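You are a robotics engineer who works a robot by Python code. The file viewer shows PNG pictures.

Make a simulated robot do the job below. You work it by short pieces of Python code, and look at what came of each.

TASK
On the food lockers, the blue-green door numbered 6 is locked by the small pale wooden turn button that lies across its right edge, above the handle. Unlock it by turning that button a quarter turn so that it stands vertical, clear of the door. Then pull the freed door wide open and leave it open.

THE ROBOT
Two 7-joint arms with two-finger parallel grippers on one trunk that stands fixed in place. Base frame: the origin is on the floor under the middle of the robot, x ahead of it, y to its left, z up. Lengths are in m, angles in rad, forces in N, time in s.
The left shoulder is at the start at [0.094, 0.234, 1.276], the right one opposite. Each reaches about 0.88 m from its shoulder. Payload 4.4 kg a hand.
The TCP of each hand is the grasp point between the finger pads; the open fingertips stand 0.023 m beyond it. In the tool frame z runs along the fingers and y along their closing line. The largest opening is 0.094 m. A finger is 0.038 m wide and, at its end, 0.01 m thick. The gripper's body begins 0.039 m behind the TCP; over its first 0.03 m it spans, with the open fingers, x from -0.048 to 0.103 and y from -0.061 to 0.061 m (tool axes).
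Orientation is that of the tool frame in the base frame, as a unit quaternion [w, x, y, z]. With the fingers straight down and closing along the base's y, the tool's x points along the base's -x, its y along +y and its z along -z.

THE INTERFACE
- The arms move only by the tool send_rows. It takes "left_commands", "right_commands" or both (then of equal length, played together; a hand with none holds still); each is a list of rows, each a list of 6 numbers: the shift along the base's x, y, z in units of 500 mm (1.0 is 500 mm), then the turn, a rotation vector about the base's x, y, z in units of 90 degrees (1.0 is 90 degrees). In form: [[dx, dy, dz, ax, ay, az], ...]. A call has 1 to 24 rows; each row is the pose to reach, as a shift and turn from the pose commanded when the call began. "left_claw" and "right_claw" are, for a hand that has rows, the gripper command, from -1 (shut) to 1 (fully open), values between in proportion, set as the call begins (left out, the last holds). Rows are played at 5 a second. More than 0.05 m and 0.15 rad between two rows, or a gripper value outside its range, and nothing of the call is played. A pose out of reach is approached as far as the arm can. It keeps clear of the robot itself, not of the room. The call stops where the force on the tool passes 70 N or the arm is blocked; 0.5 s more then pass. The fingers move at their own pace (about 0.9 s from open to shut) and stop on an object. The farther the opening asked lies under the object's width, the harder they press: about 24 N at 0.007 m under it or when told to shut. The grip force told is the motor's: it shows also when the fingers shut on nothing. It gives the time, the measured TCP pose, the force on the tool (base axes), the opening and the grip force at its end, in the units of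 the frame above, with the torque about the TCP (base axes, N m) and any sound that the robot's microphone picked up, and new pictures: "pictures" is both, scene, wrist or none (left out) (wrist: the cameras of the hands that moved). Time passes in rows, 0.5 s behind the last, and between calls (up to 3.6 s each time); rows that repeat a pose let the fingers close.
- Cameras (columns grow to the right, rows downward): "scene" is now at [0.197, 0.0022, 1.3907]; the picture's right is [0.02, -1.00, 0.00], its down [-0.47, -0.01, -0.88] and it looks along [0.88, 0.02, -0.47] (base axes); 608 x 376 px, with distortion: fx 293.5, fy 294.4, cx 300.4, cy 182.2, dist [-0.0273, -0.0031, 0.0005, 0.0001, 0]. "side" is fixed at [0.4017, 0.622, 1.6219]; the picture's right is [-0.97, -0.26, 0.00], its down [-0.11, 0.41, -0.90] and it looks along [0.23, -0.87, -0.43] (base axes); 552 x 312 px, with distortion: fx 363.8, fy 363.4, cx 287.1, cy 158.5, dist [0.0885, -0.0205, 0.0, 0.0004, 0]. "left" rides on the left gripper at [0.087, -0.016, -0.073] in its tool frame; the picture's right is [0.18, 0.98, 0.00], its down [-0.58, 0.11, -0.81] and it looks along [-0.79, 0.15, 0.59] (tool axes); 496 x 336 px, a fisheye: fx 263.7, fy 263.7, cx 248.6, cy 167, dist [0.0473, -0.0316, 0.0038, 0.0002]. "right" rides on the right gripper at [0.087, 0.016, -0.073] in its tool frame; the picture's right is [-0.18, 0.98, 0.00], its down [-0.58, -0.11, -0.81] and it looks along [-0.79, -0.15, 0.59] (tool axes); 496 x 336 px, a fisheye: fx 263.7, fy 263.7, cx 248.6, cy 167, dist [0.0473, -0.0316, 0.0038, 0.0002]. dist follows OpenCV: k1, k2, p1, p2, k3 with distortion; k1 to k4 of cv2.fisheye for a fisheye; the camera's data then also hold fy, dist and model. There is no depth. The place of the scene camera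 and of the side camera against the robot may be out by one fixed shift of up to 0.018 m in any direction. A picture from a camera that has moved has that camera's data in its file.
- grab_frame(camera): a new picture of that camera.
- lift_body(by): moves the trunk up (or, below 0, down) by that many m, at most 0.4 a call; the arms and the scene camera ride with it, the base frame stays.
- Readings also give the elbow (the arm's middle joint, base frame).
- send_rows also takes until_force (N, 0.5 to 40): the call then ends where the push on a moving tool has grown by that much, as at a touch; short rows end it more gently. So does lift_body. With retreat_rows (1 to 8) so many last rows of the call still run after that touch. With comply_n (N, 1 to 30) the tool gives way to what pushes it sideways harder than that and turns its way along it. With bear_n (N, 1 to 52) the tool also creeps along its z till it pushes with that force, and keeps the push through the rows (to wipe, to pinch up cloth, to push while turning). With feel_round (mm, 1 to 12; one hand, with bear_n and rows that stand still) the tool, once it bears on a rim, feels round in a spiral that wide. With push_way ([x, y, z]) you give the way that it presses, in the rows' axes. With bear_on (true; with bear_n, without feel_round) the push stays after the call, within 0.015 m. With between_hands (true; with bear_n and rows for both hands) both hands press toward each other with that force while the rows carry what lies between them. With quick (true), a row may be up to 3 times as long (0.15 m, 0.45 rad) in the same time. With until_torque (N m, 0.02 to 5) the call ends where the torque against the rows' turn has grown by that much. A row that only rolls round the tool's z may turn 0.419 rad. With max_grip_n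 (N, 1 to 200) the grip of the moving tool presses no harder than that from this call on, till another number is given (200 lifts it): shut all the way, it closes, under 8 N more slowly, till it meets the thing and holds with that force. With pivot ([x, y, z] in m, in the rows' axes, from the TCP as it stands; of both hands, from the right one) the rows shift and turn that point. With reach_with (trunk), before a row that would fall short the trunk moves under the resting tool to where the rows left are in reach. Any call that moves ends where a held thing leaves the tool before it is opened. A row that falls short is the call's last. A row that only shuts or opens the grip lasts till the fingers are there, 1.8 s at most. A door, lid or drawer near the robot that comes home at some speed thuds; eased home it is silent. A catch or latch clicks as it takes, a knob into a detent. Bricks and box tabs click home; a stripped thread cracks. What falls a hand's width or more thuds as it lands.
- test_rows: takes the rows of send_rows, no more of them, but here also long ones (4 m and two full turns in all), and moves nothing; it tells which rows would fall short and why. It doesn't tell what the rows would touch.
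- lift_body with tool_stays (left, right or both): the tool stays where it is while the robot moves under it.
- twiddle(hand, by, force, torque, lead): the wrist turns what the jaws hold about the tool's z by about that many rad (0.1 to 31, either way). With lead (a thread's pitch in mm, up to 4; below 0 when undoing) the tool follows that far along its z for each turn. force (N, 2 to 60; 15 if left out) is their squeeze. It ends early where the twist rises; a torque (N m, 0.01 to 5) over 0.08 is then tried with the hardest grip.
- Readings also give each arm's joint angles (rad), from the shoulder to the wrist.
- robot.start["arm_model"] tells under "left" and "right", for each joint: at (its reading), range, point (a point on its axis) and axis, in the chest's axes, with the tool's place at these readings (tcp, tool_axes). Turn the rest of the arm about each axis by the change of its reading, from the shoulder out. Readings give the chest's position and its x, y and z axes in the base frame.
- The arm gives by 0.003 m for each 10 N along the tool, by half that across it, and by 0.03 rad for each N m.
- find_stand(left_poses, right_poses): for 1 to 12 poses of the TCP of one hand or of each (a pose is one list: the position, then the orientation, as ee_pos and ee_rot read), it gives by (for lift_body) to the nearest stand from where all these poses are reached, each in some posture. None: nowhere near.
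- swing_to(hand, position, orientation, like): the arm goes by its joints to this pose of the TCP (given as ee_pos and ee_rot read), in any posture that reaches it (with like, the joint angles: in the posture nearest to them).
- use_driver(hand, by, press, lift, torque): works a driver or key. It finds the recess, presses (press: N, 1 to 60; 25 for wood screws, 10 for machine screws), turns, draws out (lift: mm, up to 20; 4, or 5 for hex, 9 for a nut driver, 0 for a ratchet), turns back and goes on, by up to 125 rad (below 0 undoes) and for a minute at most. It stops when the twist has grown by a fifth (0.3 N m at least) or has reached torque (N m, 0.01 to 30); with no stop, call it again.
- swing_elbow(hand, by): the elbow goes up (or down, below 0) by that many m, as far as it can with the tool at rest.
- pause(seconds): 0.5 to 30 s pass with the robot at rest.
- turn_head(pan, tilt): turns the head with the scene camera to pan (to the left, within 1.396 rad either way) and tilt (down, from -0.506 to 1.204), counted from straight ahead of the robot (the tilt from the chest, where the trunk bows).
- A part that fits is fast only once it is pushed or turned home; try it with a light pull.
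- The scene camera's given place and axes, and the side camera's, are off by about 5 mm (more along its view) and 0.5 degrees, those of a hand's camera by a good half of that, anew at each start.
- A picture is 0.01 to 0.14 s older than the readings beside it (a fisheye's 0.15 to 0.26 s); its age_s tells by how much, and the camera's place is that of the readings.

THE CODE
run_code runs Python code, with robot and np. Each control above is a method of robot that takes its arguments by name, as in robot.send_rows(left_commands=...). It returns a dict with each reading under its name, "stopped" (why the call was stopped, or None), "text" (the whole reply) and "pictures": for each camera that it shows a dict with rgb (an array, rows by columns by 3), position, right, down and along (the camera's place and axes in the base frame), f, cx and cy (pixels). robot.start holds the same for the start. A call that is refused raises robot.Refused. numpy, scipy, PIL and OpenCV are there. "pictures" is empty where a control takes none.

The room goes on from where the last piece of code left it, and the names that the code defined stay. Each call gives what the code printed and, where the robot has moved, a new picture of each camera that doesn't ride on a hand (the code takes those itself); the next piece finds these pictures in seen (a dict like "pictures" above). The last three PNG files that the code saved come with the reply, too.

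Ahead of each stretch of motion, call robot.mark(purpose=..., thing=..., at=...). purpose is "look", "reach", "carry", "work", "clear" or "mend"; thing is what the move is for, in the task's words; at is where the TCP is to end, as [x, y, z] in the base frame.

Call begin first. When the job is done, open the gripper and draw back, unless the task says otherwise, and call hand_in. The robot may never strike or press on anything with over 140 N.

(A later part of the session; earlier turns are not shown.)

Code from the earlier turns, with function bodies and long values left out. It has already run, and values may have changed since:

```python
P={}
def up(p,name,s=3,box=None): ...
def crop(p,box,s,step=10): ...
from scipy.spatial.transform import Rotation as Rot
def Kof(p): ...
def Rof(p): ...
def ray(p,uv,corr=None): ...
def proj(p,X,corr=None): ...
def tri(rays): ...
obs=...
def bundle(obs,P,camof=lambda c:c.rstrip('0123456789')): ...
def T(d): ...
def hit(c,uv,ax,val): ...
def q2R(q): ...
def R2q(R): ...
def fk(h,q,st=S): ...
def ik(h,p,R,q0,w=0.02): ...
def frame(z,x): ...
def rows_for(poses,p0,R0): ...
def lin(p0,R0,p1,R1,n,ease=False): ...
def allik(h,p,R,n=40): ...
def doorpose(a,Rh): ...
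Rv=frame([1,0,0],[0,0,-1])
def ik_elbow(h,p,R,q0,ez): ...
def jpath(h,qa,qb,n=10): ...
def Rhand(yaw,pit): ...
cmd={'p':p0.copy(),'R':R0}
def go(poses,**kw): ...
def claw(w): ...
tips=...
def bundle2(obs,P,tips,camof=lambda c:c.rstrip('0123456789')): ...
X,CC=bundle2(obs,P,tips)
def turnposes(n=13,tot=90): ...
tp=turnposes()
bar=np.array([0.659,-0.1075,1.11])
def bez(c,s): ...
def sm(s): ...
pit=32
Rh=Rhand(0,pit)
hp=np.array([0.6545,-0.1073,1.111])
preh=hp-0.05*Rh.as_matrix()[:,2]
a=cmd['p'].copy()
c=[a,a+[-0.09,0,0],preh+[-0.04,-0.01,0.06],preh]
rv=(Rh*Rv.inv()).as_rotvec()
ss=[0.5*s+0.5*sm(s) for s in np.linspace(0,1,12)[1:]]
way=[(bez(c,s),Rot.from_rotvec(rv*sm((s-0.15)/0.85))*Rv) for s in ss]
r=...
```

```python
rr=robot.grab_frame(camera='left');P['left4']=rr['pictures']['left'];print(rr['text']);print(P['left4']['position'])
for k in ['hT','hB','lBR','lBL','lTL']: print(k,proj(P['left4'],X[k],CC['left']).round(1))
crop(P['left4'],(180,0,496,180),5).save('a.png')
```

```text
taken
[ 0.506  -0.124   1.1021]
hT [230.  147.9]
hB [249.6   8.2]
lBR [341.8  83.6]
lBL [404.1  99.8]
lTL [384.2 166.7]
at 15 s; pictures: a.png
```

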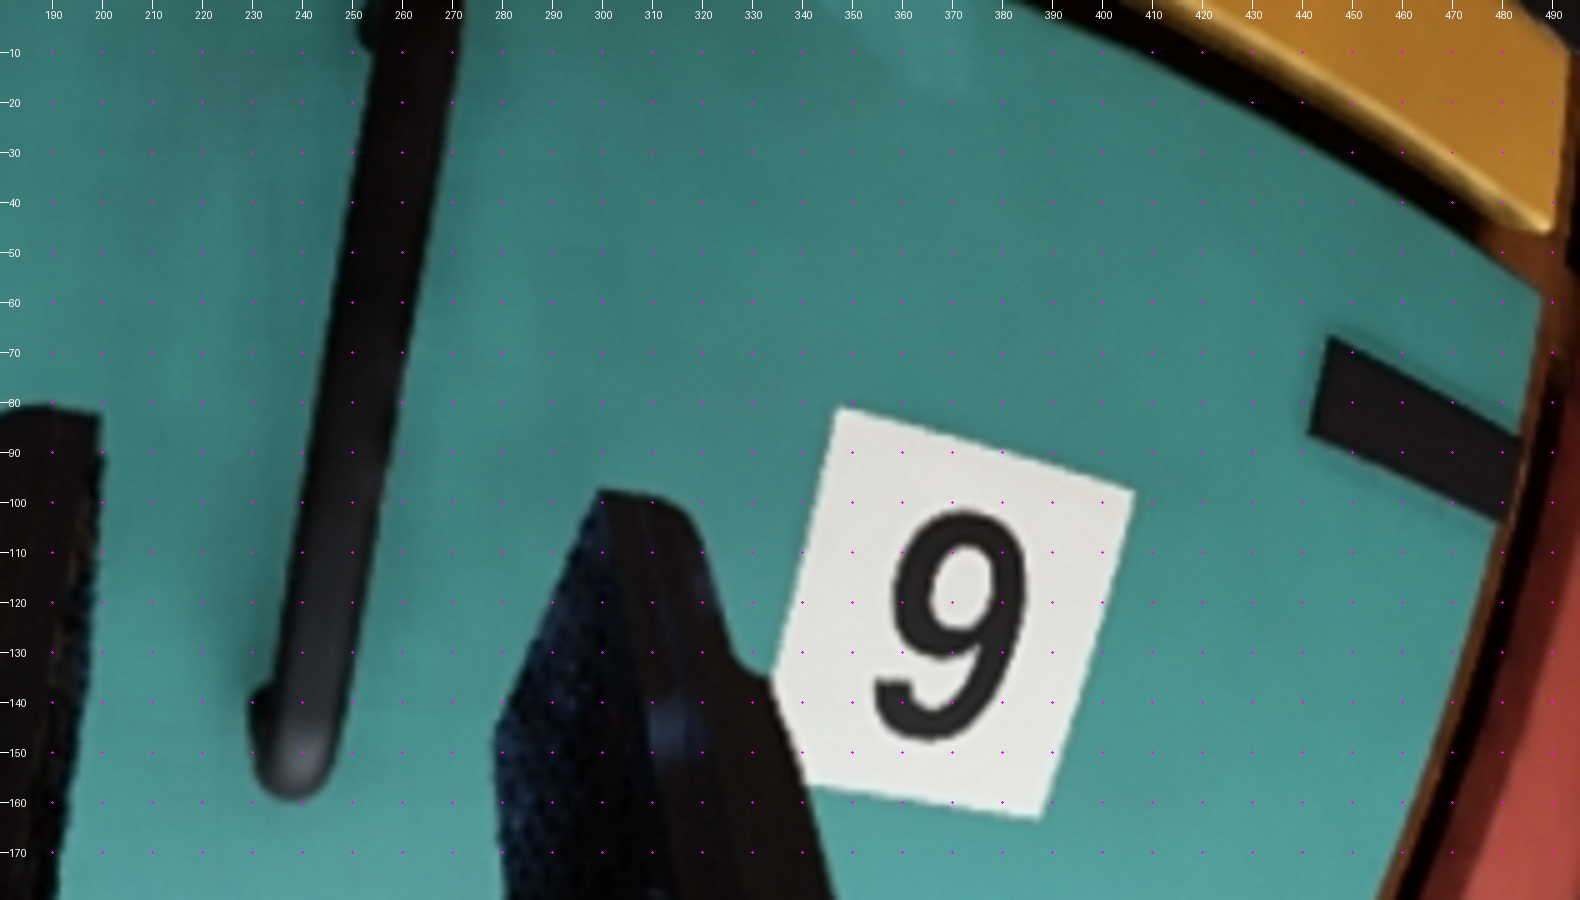

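```python
obs['screw6']['left2']=(246.7,121.5);obs['screw6']['left3']=(247.3,121.7)
obs['lBR']['left4']=(347,80.8);obs['lBL']['left4']=(406.5,97.8);obs['lTL']['left4']=(387.6,163.4)
obs['hT']['left4']=(235.7,142.3);obs['hinge2TR']['left4']=(441,86.3);obs['BL']['left4']=(488.3,58.5)
X,CC=bundle2(obs,P,tips)
for uv in [(260.7,20),(255.2,50),(248.2,100),(243,125)]: print('bar',hit('left4',uv,0,X['hT'][0]-0.033))
for uv in [(385,171.3),(400,173.2),(420,175.8)]: print('left1',hit('left1',uv,1,X['hT'][1]))
for uv in [(258.5,200),(258.5,222)]: print('side',hit('side',uv,1,X['hT'][1]))
```

```text
cost 31.916429542786314 n 173
[[ 0.0002  0.0014  0.0029 -0.0035 -0.003   0.0058]
 [ 0.0022 -0.0006 -0.002   0.0006  0.0002  0.0018]
 [ 0.0017  0.0005  0.0013 -0.002   0.0066  0.006 ]
 [ 0.0024  0.0005 -0.0027  0.0004  0.0035  0.0026]] [-0.0093 -0.0013 -0.0047  0.0002 -0.0004]
screw6 [ 0.6726 -0.1804  1.2798] [0.0009 0.0003 0.0003]
screw5 [0.6747 0.1613 1.2791] [0.0012 0.0009 0.0009]
TL [0.6925 0.1376 1.3732] [0.0013 0.0009 0.0008]
TR [ 0.6913 -0.164   1.3724] [0.0012 0.0007 0.0006]
BR [ 0.6946 -0.1653  1.0242] [0.0018 0.0008 0.002 ]
BL [0.693  0.1393 1.0257] [0.0012 0.001  0.0011]
lTL [0.6929 0.0316 1.1579] [0.001  0.0007 0.0007]
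lTR [ 0.6915 -0.0293  1.1596] [0.0015 0.0009 0.0012]
lBR [ 0.6916 -0.029   1.0973] [0.0011 0.0006 0.0007]
lBL [0.6921 0.032  1.0973] [0.0011 0.0007 0.0008]
hT [ 0.6932 -0.1041  1.1573] [0.0011 0.0005 0.0006]
hB [ 0.6927 -0.106   1.057 ] [0.0013 0.0007 0.0013]
h5T [0.6924 0.2364 1.1587] [0.0013 0.001  0.0012]
h5B [0.6902 0.235  1.0608] [0.0026 0.0018 0.0025]
hingeBR [0.6901 0.0694 1.3101] [0.0012 0.0008 0.0008]
hinge2TR [0.692  0.0698 1.0773] [0.0011 0.0008 0.0009]
bar [ 0.6602 -0.1033  1.0735]
bar [ 0.6602 -0.1037  1.0912]
bar [ 0.6602 -0.1031  1.1205]
bar [ 0.6602 -0.1039  1.1357]
left1 [ 0.6593 -0.1041  1.1361]
left1 [ 0.6594 -0.1041  1.1172]
left1 [ 0.6595 -0.1041  1.0889]
side [ 0.6571 -0.1041  1.142 ]
side [ 0.6594 -0.1041  1.0763]
at 15 s; pictures: none, as the robot has not moved
```

```python
hp=np.array([0.6548,-0.1040,1.110])
robot.mark(purpose='reach',thing='handle of door 6',at=hp.tolist())
a=cmd['p'].copy()
r=go([(a+(hp-a)*np.array([s,min(1,1.5*s),s]),Rh) for s in (0.3,0.65,0.9,1)])
if r['stopped'] is None and np.linalg.norm(r['left_wrist_force'])<4:
    r=go([(hp,Rh)],left_claw=-1)
P['left5']=robot.grab_frame(camera='left')['pictures']['left']
up(P['left5'],'a.png',2.5)
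crop(robot.grab_frame(camera='side')['pictures']['side'],(225,160,315,240),10).save('c.png')
H=np.array([0.699,0.138,1.110])
for y1 in (0,-12):
    poses=[(doorpose(an,Rh)[0],Rhand(an+y1*an/95,pit)) for an in np.linspace(5,95,19)]
    p,R=poses[-1];poses.append((p-0.09*Rhand(95+y1,0).as_matrix()[:,2],Rhand(95+y1,10)))
    print(y1,robot.test_rows(left_commands=rows_for(poses,cmd['p'],cmd['R']))['text'])
```

```text
time: 16.3
left_ee_pos: [0.6572, -0.1057, 1.1099]
left_ee_rot: [0.483, 0.0, 0.875, 0.0]
left_wrist_force: [0.2, 0.0, 0.0]
left_ft_torque: [0.0, -0.04, 0.02]
left_width: 0.0438
left_finger_force: 0.0
left_joint angles: [2.005, 0.353, -1.899, 1.593, -2.32, 1.168, -1.105]
left_elbow: [0.4526, 0.1819, 1.3806]
left joints allow a turn about the tool's z of: [1.222, -4.712]
trunk travel left (down, up): [-0.255, 0.133]
chest position: [0.0532, -0.0002, 1.2453]
chest axes: [[0.9959, 0.0, -0.0907], [0.0, 1.0, 0.0001], [0.0907, 0.0, 0.9959]]
head pan, tilt: [0.019, 0.492]
time: 17.3
left_ee_pos: [0.6559, -0.1061, 1.1104]
left_ee_rot: [0.483, 0.001, 0.875, -0.001]
left_wrist_force: [-0.2, -3.0, -0.3]
left_mean force: [-0.07, -0.81, 0.13]
left_ft_torque: [-0.01, 0.0, 0.01]
left_width: 0.0097
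left_finger_force: 23.7
left_joint angles: [2.007, 0.353, -1.897, 1.593, -2.32, 1.168, -1.103]
left_elbow: [0.453, 0.1807, 1.3807]
left joints allow a turn about the tool's z of: [1.222, -4.712]
trunk travel left (down, up): [-0.255, 0.133]
chest position: [0.0531, -0.0004, 1.2453]
chest axes: [[0.9959, 0.0, -0.0906], [0.0, 1.0, 0.0002], [0.0906, -0.0002, 0.9959]]
head pan, tilt: [0.019, 0.492]
0 every row is in reach
-12 every row is in reach
at 17 s; pictures: scene, side, a.png, c.png
```

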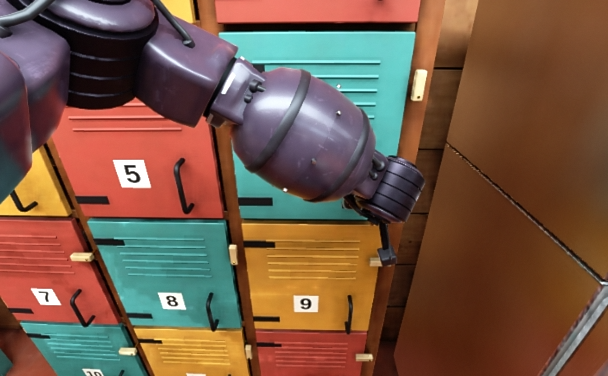

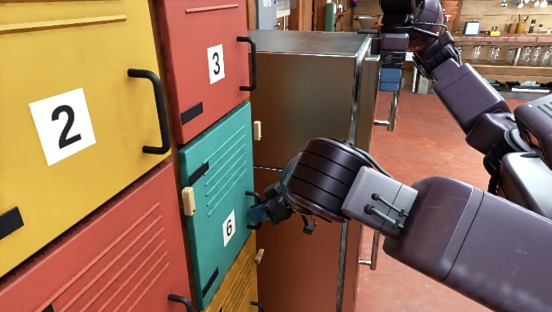

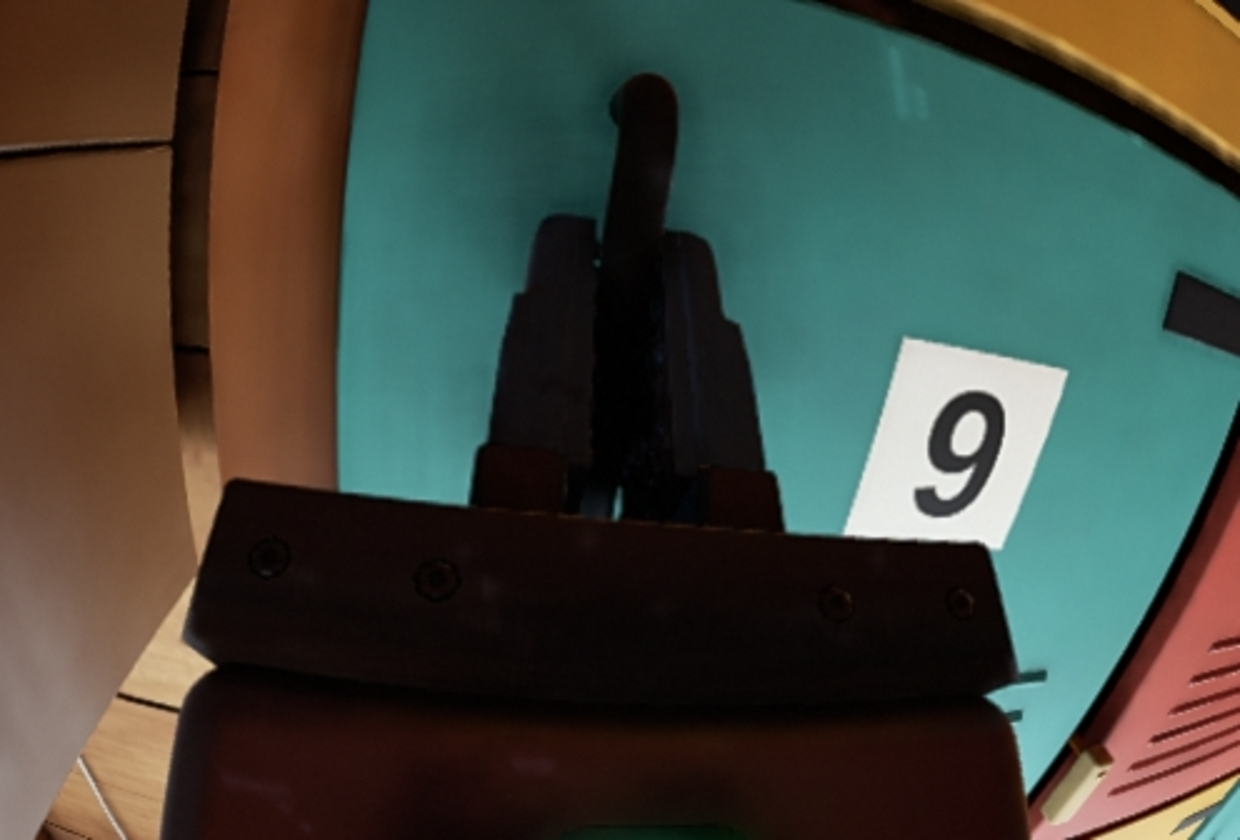

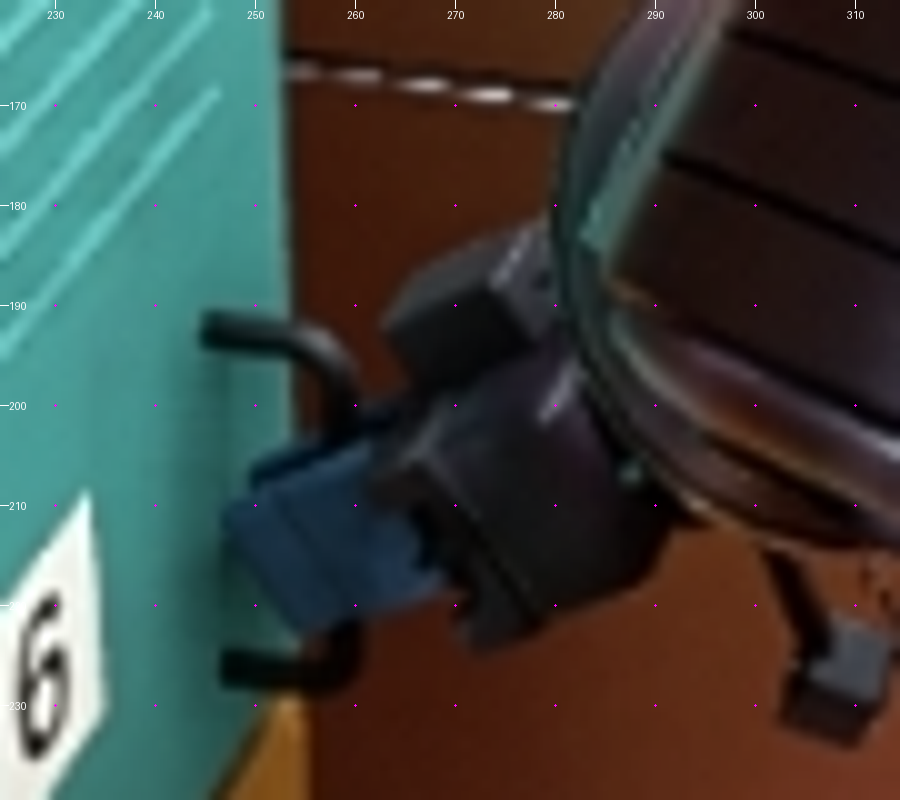

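```python
start_meas=np.array(r['left_ee_pos'])
robot.mark(purpose='work',thing='door 6',at=doorpose(95,Rh)[0].tolist())
poses=[doorpose(an,Rh) for an in (1.5,4,8,13,18,23.5,29,34.5,40,45)]
r=go(poses,comply_n=6)
print('planned',poses[-1][0],'rot err',(q2R(r['left_ee_rot'])*poses[-1][1].inv()).as_rotvec())
pm=np.array(r['left_ee_pos']);print('radius',np.linalg.norm((start_meas-H)[:2]),np.linalg.norm((pm-H)[:2]))
P['left6']=robot.grab_frame(camera='left')['pictures']['left']
up(P['left6'],'a.png',2.5)
```

```text
time: 20.0
left_ee_pos: [0.4936, -0.0079, 1.1099]
left_ee_rot: [0.451, 0.322, 0.814, -0.178]
left_wrist_force: [-8.6, -6.7, 0.1]
left_ft_torque: [0.11, -0.08, 0.0]
left_width: 0.0098
left_finger_force: 24.4
left_joint angles: [1.829, 0.887, -1.826, 2.34, -2.878, 0.88, -1.344]
left_elbow: [0.4272, 0.387, 1.3667]
left joints allow a turn about the tool's z of: [1.571, -6.109]
trunk travel left (down, up): [-0.255, 0.133]
chest position: [0.0539, -0.0007, 1.2458]
chest axes: [[0.996, 0.0001, -0.0899], [-0.0001, 1.0, 0.0004], [0.0899, -0.0004, 0.996]]
head pan, tilt: [0.019, 0.492]
planned [ 0.49662604 -0.00186572  1.11      ] rot err [9.26221286e-04 9.09718121e-06 3.23874757e-02]
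radius 0.24787581568196604 0.25194437878230186
at 20 s; pictures: scene, side, a.png
```

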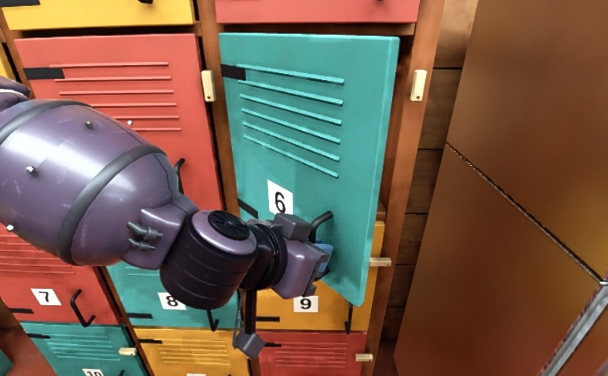

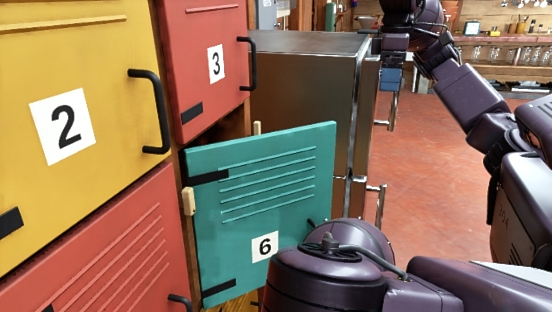

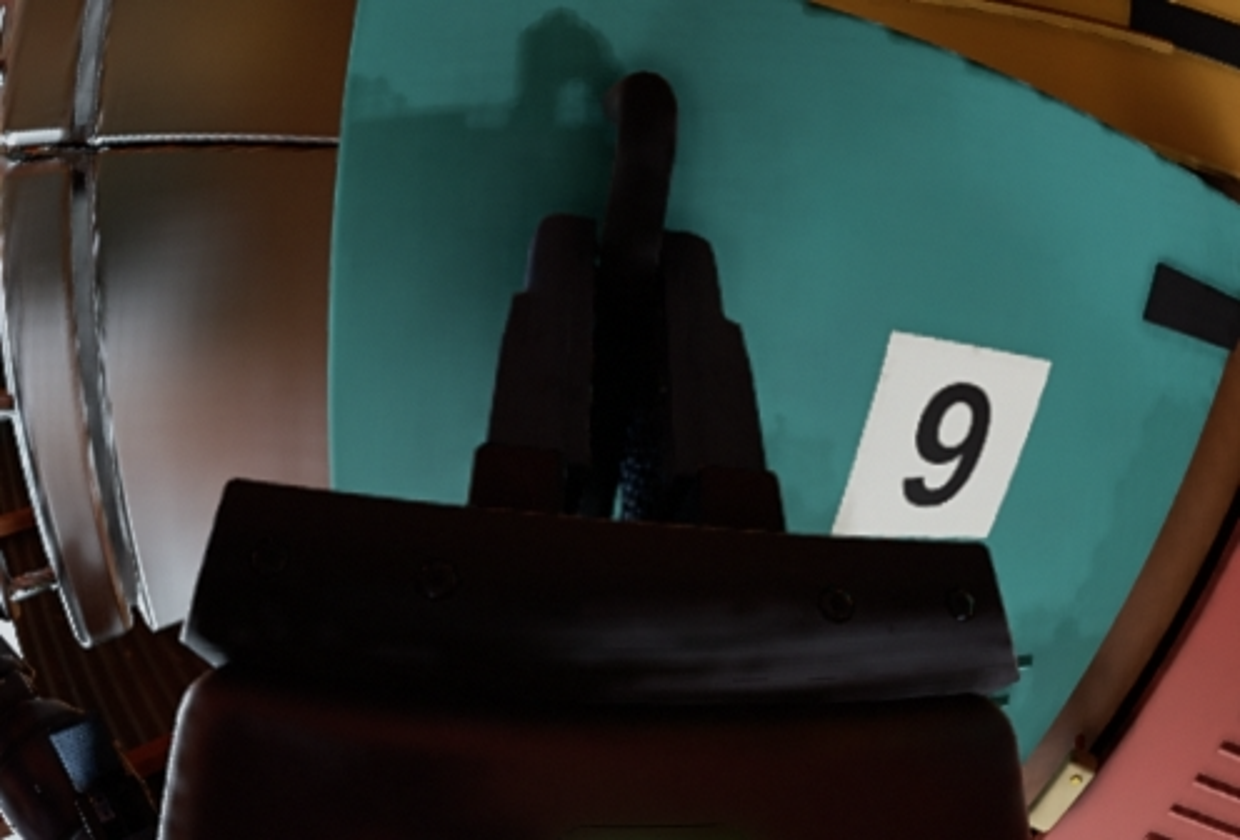

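```python
H=np.array([0.6928,0.138,1.110])
print(np.linalg.norm((start_meas-H)[:2]),np.linalg.norm((pm-H)[:2]))
def dang(p): 
    f=lambda v:np.degrees(np.arctan2(-v[0],-v[1])); return f(p-H)-f(start_meas-H)
a0=dang(pm);print(a0)
cmd['p']=pm-0.00015*np.array(r['left_wrist_force'])*[1,1,0]
yaw0=45-np.degrees(0.0324)
def arc(an,lag):
    return H+Rot.from_rotvec([0,0,-np.radians(an-a0)]).apply(pm-H), Rhand(yaw0+(an-a0)*(1-lag),pit)
for lag in (0,0.15,0.3):
    poses=[arc(an,lag) for an in (48,53,58.5,64,69.5,75,80,84,87,90,93,96,99)]
    p,R=poses[-1];yw=yaw0+(99-a0)*(1-lag)
    poses+=lin(p,R,p-0.10*Rhand(yw,0).as_matrix()[:,2],Rhand(yw,10),4)
    print(lag,robot.test_rows(left_commands=rows_for(poses,cmd['p'],cmd['R']))['text'])
    q=np.array(r['left_joint angles'])
    for p,R in poses[::2]:
        q,e=ik('left',p,R,q);print('   ',p.round(3),q.round(2),round(e,4),fk('left',q)[2][3].round(3))
```

```text
0.24687328733583147 0.2469158763627807
45.183666105044644
0 left hand would fall short: row 13 (row 13: joint 3, 5 at its end (1 is at the shoulder); short by 0.007 m and 0.017 rad; another posture of the arm reaches the last pose; with reach_with the robot looks for a place from which the rows are in reach)
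    [0.487 0.002 1.11 ] [ 1.73  0.95 -1.74  2.37 -2.86  0.85 -1.47] 0.0003 [0.42  0.414 1.342]
    [0.465 0.042 1.11 ] [ 1.65  1.13 -1.72  2.43 -2.86  0.6  -1.68] 0.0002 [0.38  0.475 1.333]
    [0.451 0.087 1.11 ] [ 1.71  1.3  -1.85  2.44 -2.86  0.26 -1.84] 0.0003 [0.333 0.515 1.356]
    [0.446 0.132 1.11 ] [ 1.89  1.4  -2.11  2.37 -2.86 -0.09 -1.98] 0.0003 [0.299 0.528 1.391]
    [0.447 0.162 1.11 ] [ 2.03  1.41 -2.32  2.3  -2.86 -0.33 -2.08] 0.0002 [0.288 0.525 1.415]
    [0.451 0.188 1.11 ] [ 2.14  1.38 -2.48  2.22 -2.86 -0.52 -2.15] 0.0002 [0.287 0.516 1.433]
    [0.457 0.213 1.11 ] [ 2.18  1.35 -2.57  2.13 -2.86 -0.7  -2.23] 0.0158 [0.292 0.507 1.442]
    [0.463 0.262 1.11 ] [ 2.08  1.45 -2.55  2.02 -2.84 -0.94 -2.32] 0.0001 [0.271 0.535 1.415]
    [0.47  0.312 1.11 ] [ 1.95  1.49 -2.52  1.88 -2.77 -1.21 -2.41] 0.0002 [0.264 0.549 1.39 ]
0.15 every row is in reach
    [0.487 0.002 1.11 ] [ 1.73  0.95 -1.75  2.37 -2.86  0.86 -1.47] 0.0003 [0.421 0.413 1.342]
    [0.465 0.042 1.11 ] [ 1.64  1.12 -1.71  2.44 -2.86  0.65 -1.66] 0.0002 [0.382 0.474 1.33 ]
    [0.451 0.087 1.11 ] [ 1.67  1.3  -1.8   2.46 -2.86  0.35 -1.81] 0.0002 [0.334 0.517 1.348]
    [0.446 0.132 1.11 ] [ 1.82  1.42 -2.03  2.41 -2.86  0.02 -1.95] 0.0003 [0.294 0.536 1.379]
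    [0.447 0.162 1.11 ] [ 1.97  1.45 -2.24  2.35 -2.86 -0.2  -2.03] 0.0002 [0.278 0.537 1.402]
    [0.451 0.188 1.11 ] [ 2.09  1.45 -2.41  2.28 -2.86 -0.38 -2.1 ] 0.0002 [0.272 0.532 1.42 ]
    [0.457 0.213 1.11 ] [ 2.18  1.42 -2.55  2.19 -2.86 -0.56 -2.17] 0.0001 [0.273 0.523 1.436]
    [0.456 0.263 1.11 ] [ 2.07  1.54 -2.52  2.1  -2.82 -0.8  -2.29] 0.0002 [0.243 0.554 1.405]
    [0.455 0.313 1.11 ] [ 1.95  1.6  -2.5   1.98 -2.75 -1.07 -2.4 ] 0.0002 [0.228 0.568 1.384]
0.3 every row is in reach
    [0.487 0.002 1.11 ] [ 1.74  0.94 -1.75  2.37 -2.86  0.87 -1.46] 0.0003 [0.421 0.412 1.342]
    [0.465 0.042 1.11 ] [ 1.63  1.12 -1.7   2.45 -2.86  0.7  -1.64] 0.0003 [0.384 0.472 1.327]
    [0.451 0.087 1.11 ] [ 1.63  1.3  -1.76  2.48 -2.86  0.44 -1.79] 0.0002 [0.335 0.518 1.34 ]
    [0.446 0.132 1.11 ] [ 1.75  1.44 -1.95  2.45 -2.86  0.14 -1.91] 0.0003 [0.291 0.542 1.367]
    [0.447 0.162 1.11 ] [ 1.89  1.49 -2.15  2.4  -2.86 -0.07 -1.99] 0.0002 [0.269 0.547 1.389]
    [0.451 0.188 1.11 ] [ 2.03  1.5  -2.33  2.33 -2.86 -0.24 -2.05] 0.0002 [0.259 0.545 1.407]
    [0.457 0.213 1.11 ] [ 2.14  1.49 -2.48  2.25 -2.86 -0.41 -2.1 ] 0.0001 [0.255 0.54  1.422]
    [0.449 0.262 1.11 ] [ 2.02  1.64 -2.46  2.19 -2.81 -0.64 -2.27] 0.0002 [0.213 0.571 1.392]
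    [0.441 0.311 1.11 ] [ 1.91  1.71 -2.45  2.09 -2.72 -0.91 -2.4 ] 0.0002 [0.189 0.584 1.374]
at 20 s; pictures: scene, side
```

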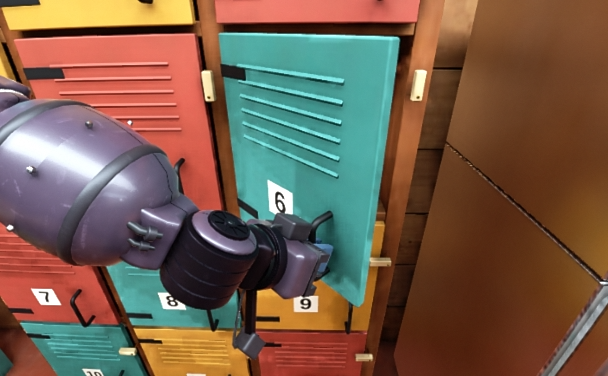

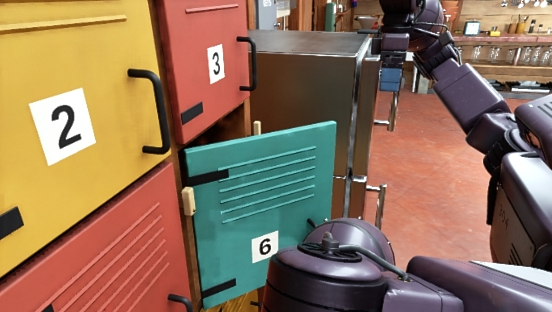

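```python
lag=0.15
robot.mark(purpose='work',thing='door 6',at=arc(98,lag)[0].tolist())
poses=[arc(an,lag) for an in (48,52.5,57.5,62.5,67.5,72.5,77.5,82,85)]
r=go(poses,comply_n=6)
p2=np.array(r['left_ee_pos']);print('planned',poses[-1][0],'angle',dang(p2),'radius',np.linalg.norm((p2-H)[:2]),(q2R(r['left_ee_rot'])*poses[-1][1].inv()).as_rotvec())
if r['stopped'] is None and np.linalg.norm(r['left_wrist_force'])<12 and np.linalg.norm(p2-poses[-1][0])<0.008 and r['left_width']>0.007:
    a2=dang(p2);R2=cmd['R']
    poses=[(H+Rot.from_rotvec([0,0,-np.radians(an-a2)]).apply(p2-H),Rot.from_rotvec([0,0,-np.radians(an-a2)*0.75])*R2) for an in np.linspace(a2,98,6)[1:]]
    r=go(poses,until_force=12)
    p3=np.array(r['left_ee_pos']);print('angle',dang(p3),'radius',np.linalg.norm((p3-H)[:2]))
P['left7']=robot.grab_frame(camera='left')['pictures']['left']
up(P['left7'],'a.png',2)
```

```text
time: 22.3
left_ee_pos: [0.4448, 0.154, 1.1118]
left_ee_rot: [0.384, 0.539, 0.687, -0.3]
left_wrist_force: [0.1, 0.9, 0.7]
left_ft_torque: [-0.08, -0.04, 0.02]
left_width: 0.0098
left_finger_force: 24.4
left_joint angles: [1.906, 1.457, -2.15, 2.377, -2.88, -0.117, -1.981]
left_elbow: [0.2768, 0.5402, 1.3918]
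left joints allow a turn about the tool's z of: [0.873, -5.934]
trunk travel left (down, up): [-0.255, 0.133]
chest position: [0.054, -0.0006, 1.2461]
chest axes: [[0.9959, 0.0001, -0.0905], [-0.0001, 1.0, 0.0001], [0.0905, -0.0001, 0.9959]]
head pan, tilt: [0.019, 0.492]
planned [0.44637032 0.15348754 1.1099    ] angle 85.09520771374882 radius 0.24851559307214507 [-0.00515349 -0.00303068  0.01413467]
time: 25.1
left_ee_pos: [0.4548, 0.2092, 1.1105]
left_ee_rot: [0.357, 0.595, 0.64, -0.33]
left_wrist_force: [0.9, -0.4, 3.9]
left_ft_torque: [0.07, 0.03, 0.0]
left_width: 0.0098
left_finger_force: 23.7
left_joint angles: [2.145, 1.452, -2.491, 2.225, -2.878, -0.483, -2.121]
left_elbow: [0.2659, 0.53, 1.4273]
left joints allow a turn about the tool's z of: [0.873, -5.236]
trunk travel left (down, up): [-0.255, 0.133]
chest position: [0.0537, -0.0005, 1.2461]
chest axes: [[0.9959, 0.0, -0.0902], [0.0, 1.0, 0.0], [0.0902, 0.0, 0.9959]]
head pan, tilt: [0.019, 0.492]
angle 98.05888353674128 radius 0.24842189919570293
at 25 s; pictures: scene, side, a.png
```

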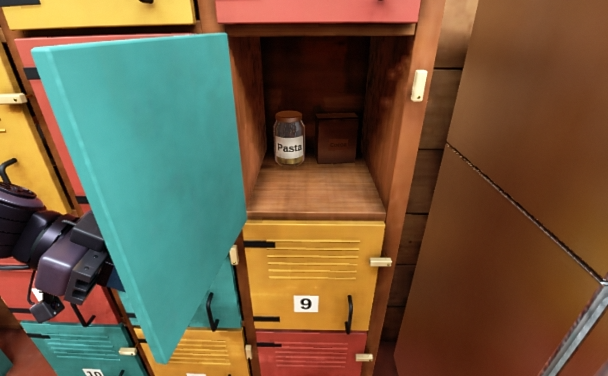

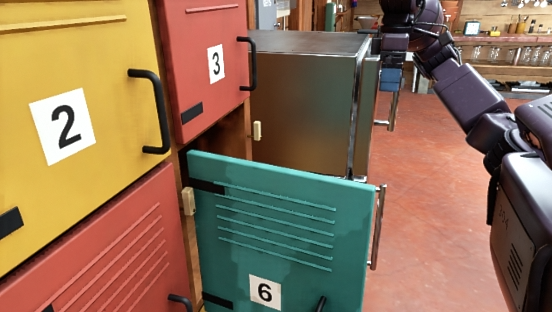

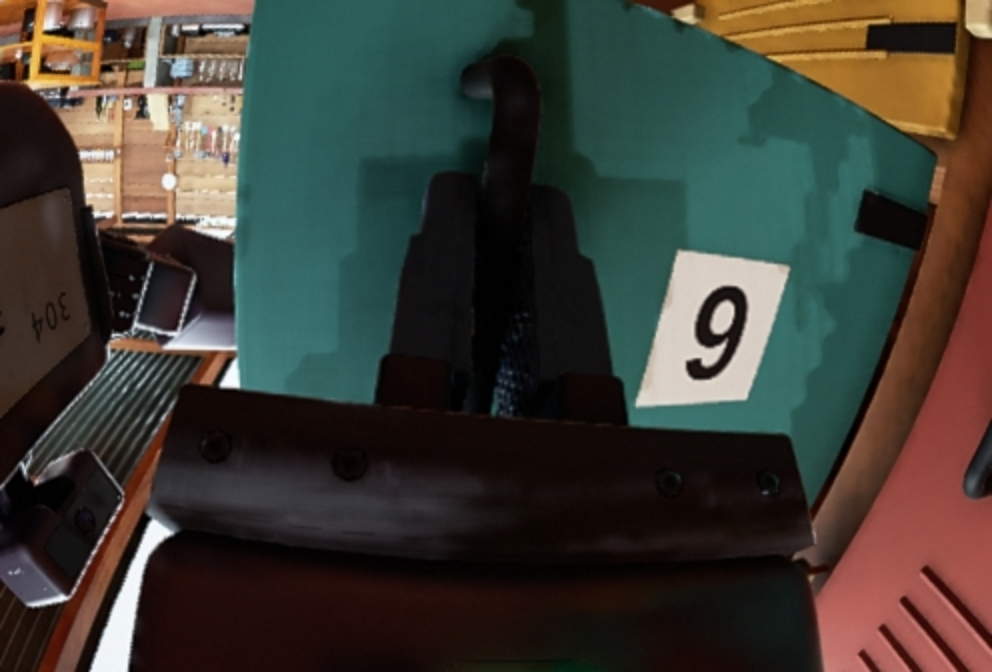

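```python
p,R=cmd['p'].copy(),cmd['R']
zt=R.as_matrix()[:,2];yw=np.degrees(np.arctan2(-zt[1],zt[0]));print(yw)
end=p-0.12*Rhand(yw,0).as_matrix()[:,2]
poses=lin(p,R,end,Rhand(yw,8),6,ease=True)
tr=robot.test_rows(left_commands=rows_for(poses,p,R));print(tr['text'])
if 'every row' in tr['text']:
    robot.mark(purpose='clear',thing='handle of door 6',at=end.tolist())
    r=go([(p,R)],left_claw=claw(0.030))
    if r['left_width']>0.024: r=go(poses,left_claw=1)
for c in ['scene','side','left']: P[c+'8']=robot.grab_frame(camera=c)['pictures'][c]
up(P['left8'],'a.png',2);up(P['scene8'],'b.png',2.5)
```

```text
85.79401465387095
every row is in reach
time: 25.9
left_ee_pos: [0.4553, 0.2084, 1.1102]
left_ee_rot: [0.357, 0.595, 0.64, -0.33]
left_wrist_force: [0.2, 0.7, -0.7]
left_mean force: [0.65, 0.05, 1.72]
left_ft_torque: [0.02, -0.02, -0.03]
left_width: 0.0299
left_finger_force: 0.1
left_joint angles: [2.142, 1.452, -2.489, 2.227, -2.878, -0.483, -2.122]
left_elbow: [0.2685, 0.5344, 1.4269]
left joints allow a turn about the tool's z of: [0.873, -5.236]
trunk travel left (down, up): [-0.255, 0.133]
chest position: [0.054, -0.0006, 1.246]
chest axes: [[0.9959, 0.0, -0.0906], [0.0, 1.0, 0.0001], [0.0906, -0.0001, 0.9959]]
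head pan, tilt: [0.019, 0.492]
time: 27.6
left_ee_pos: [0.4471, 0.33, 1.1094]
left_ee_rot: [0.477, 0.514, 0.555, -0.448]
left_wrist_force: [-0.8, -0.6, -0.6]
left_ft_torque: [0.04, 0.01, -0.01]
left_width: 0.094
left_finger_force: 0.0
left_joint angles: [1.733, 1.71, -2.257, 2.002, -2.812, -1.045, -2.323]
left_elbow: [0.1924, 0.5896, 1.36]
left joints allow a turn about the tool's z of: [0.698, -5.411]
trunk travel left (down, up): [-0.255, 0.133]
chest position: [0.0539, -0.0006, 1.2465]
chest axes: [[0.996, 0.0001, -0.0899], [-0.0001, 1.0, 0.0001], [0.0899, -0.0001, 0.996]]
head pan, tilt: [0.019, 0.492]
at 28 s; pictures: scene, side, a.png, b.png
```

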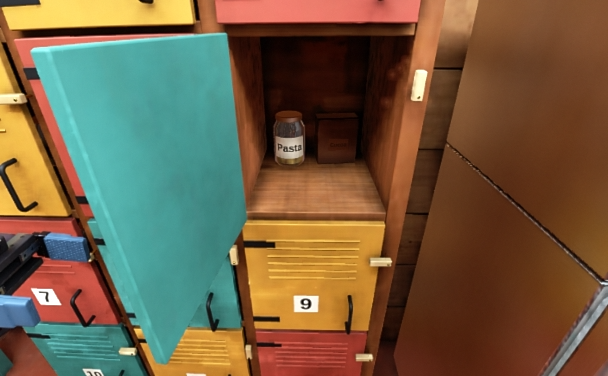

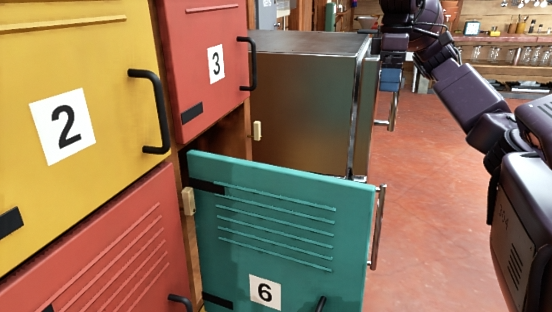

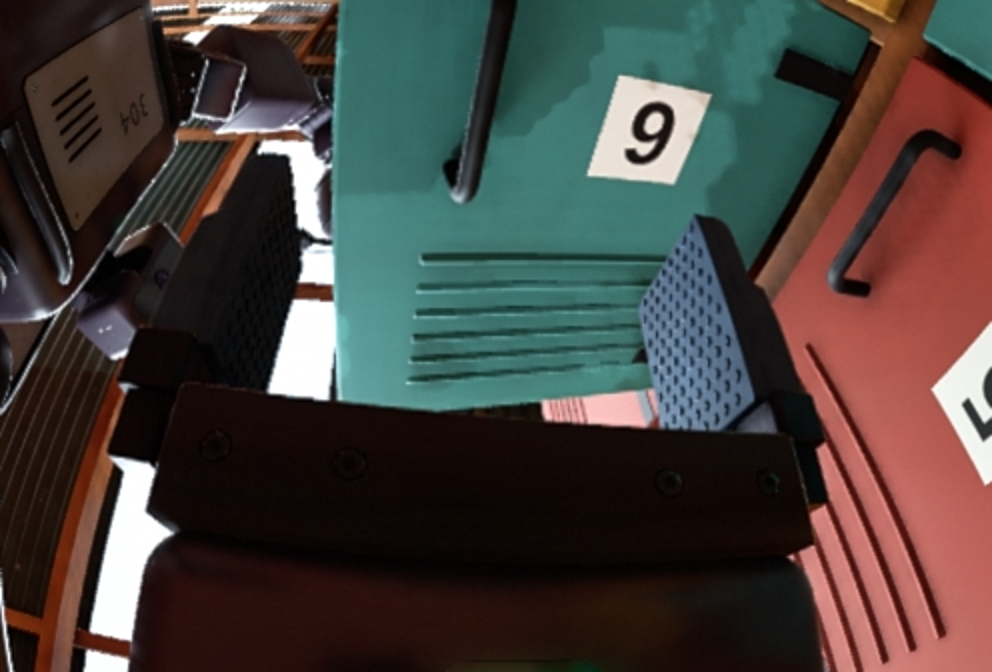

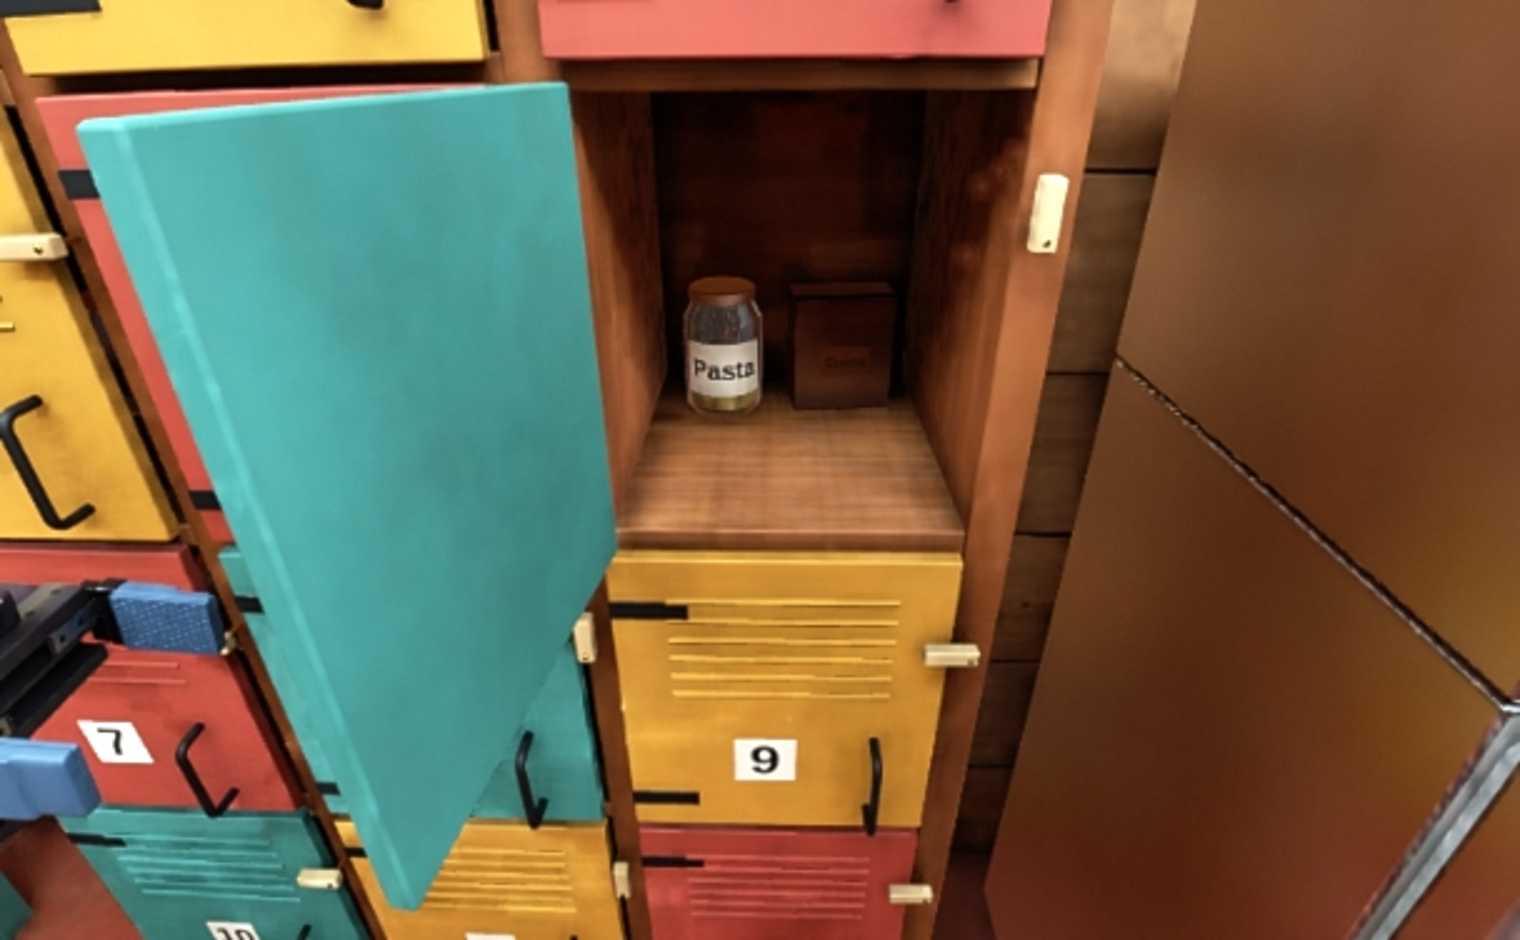

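Request:
hand_in()

```text
Handed in.
```

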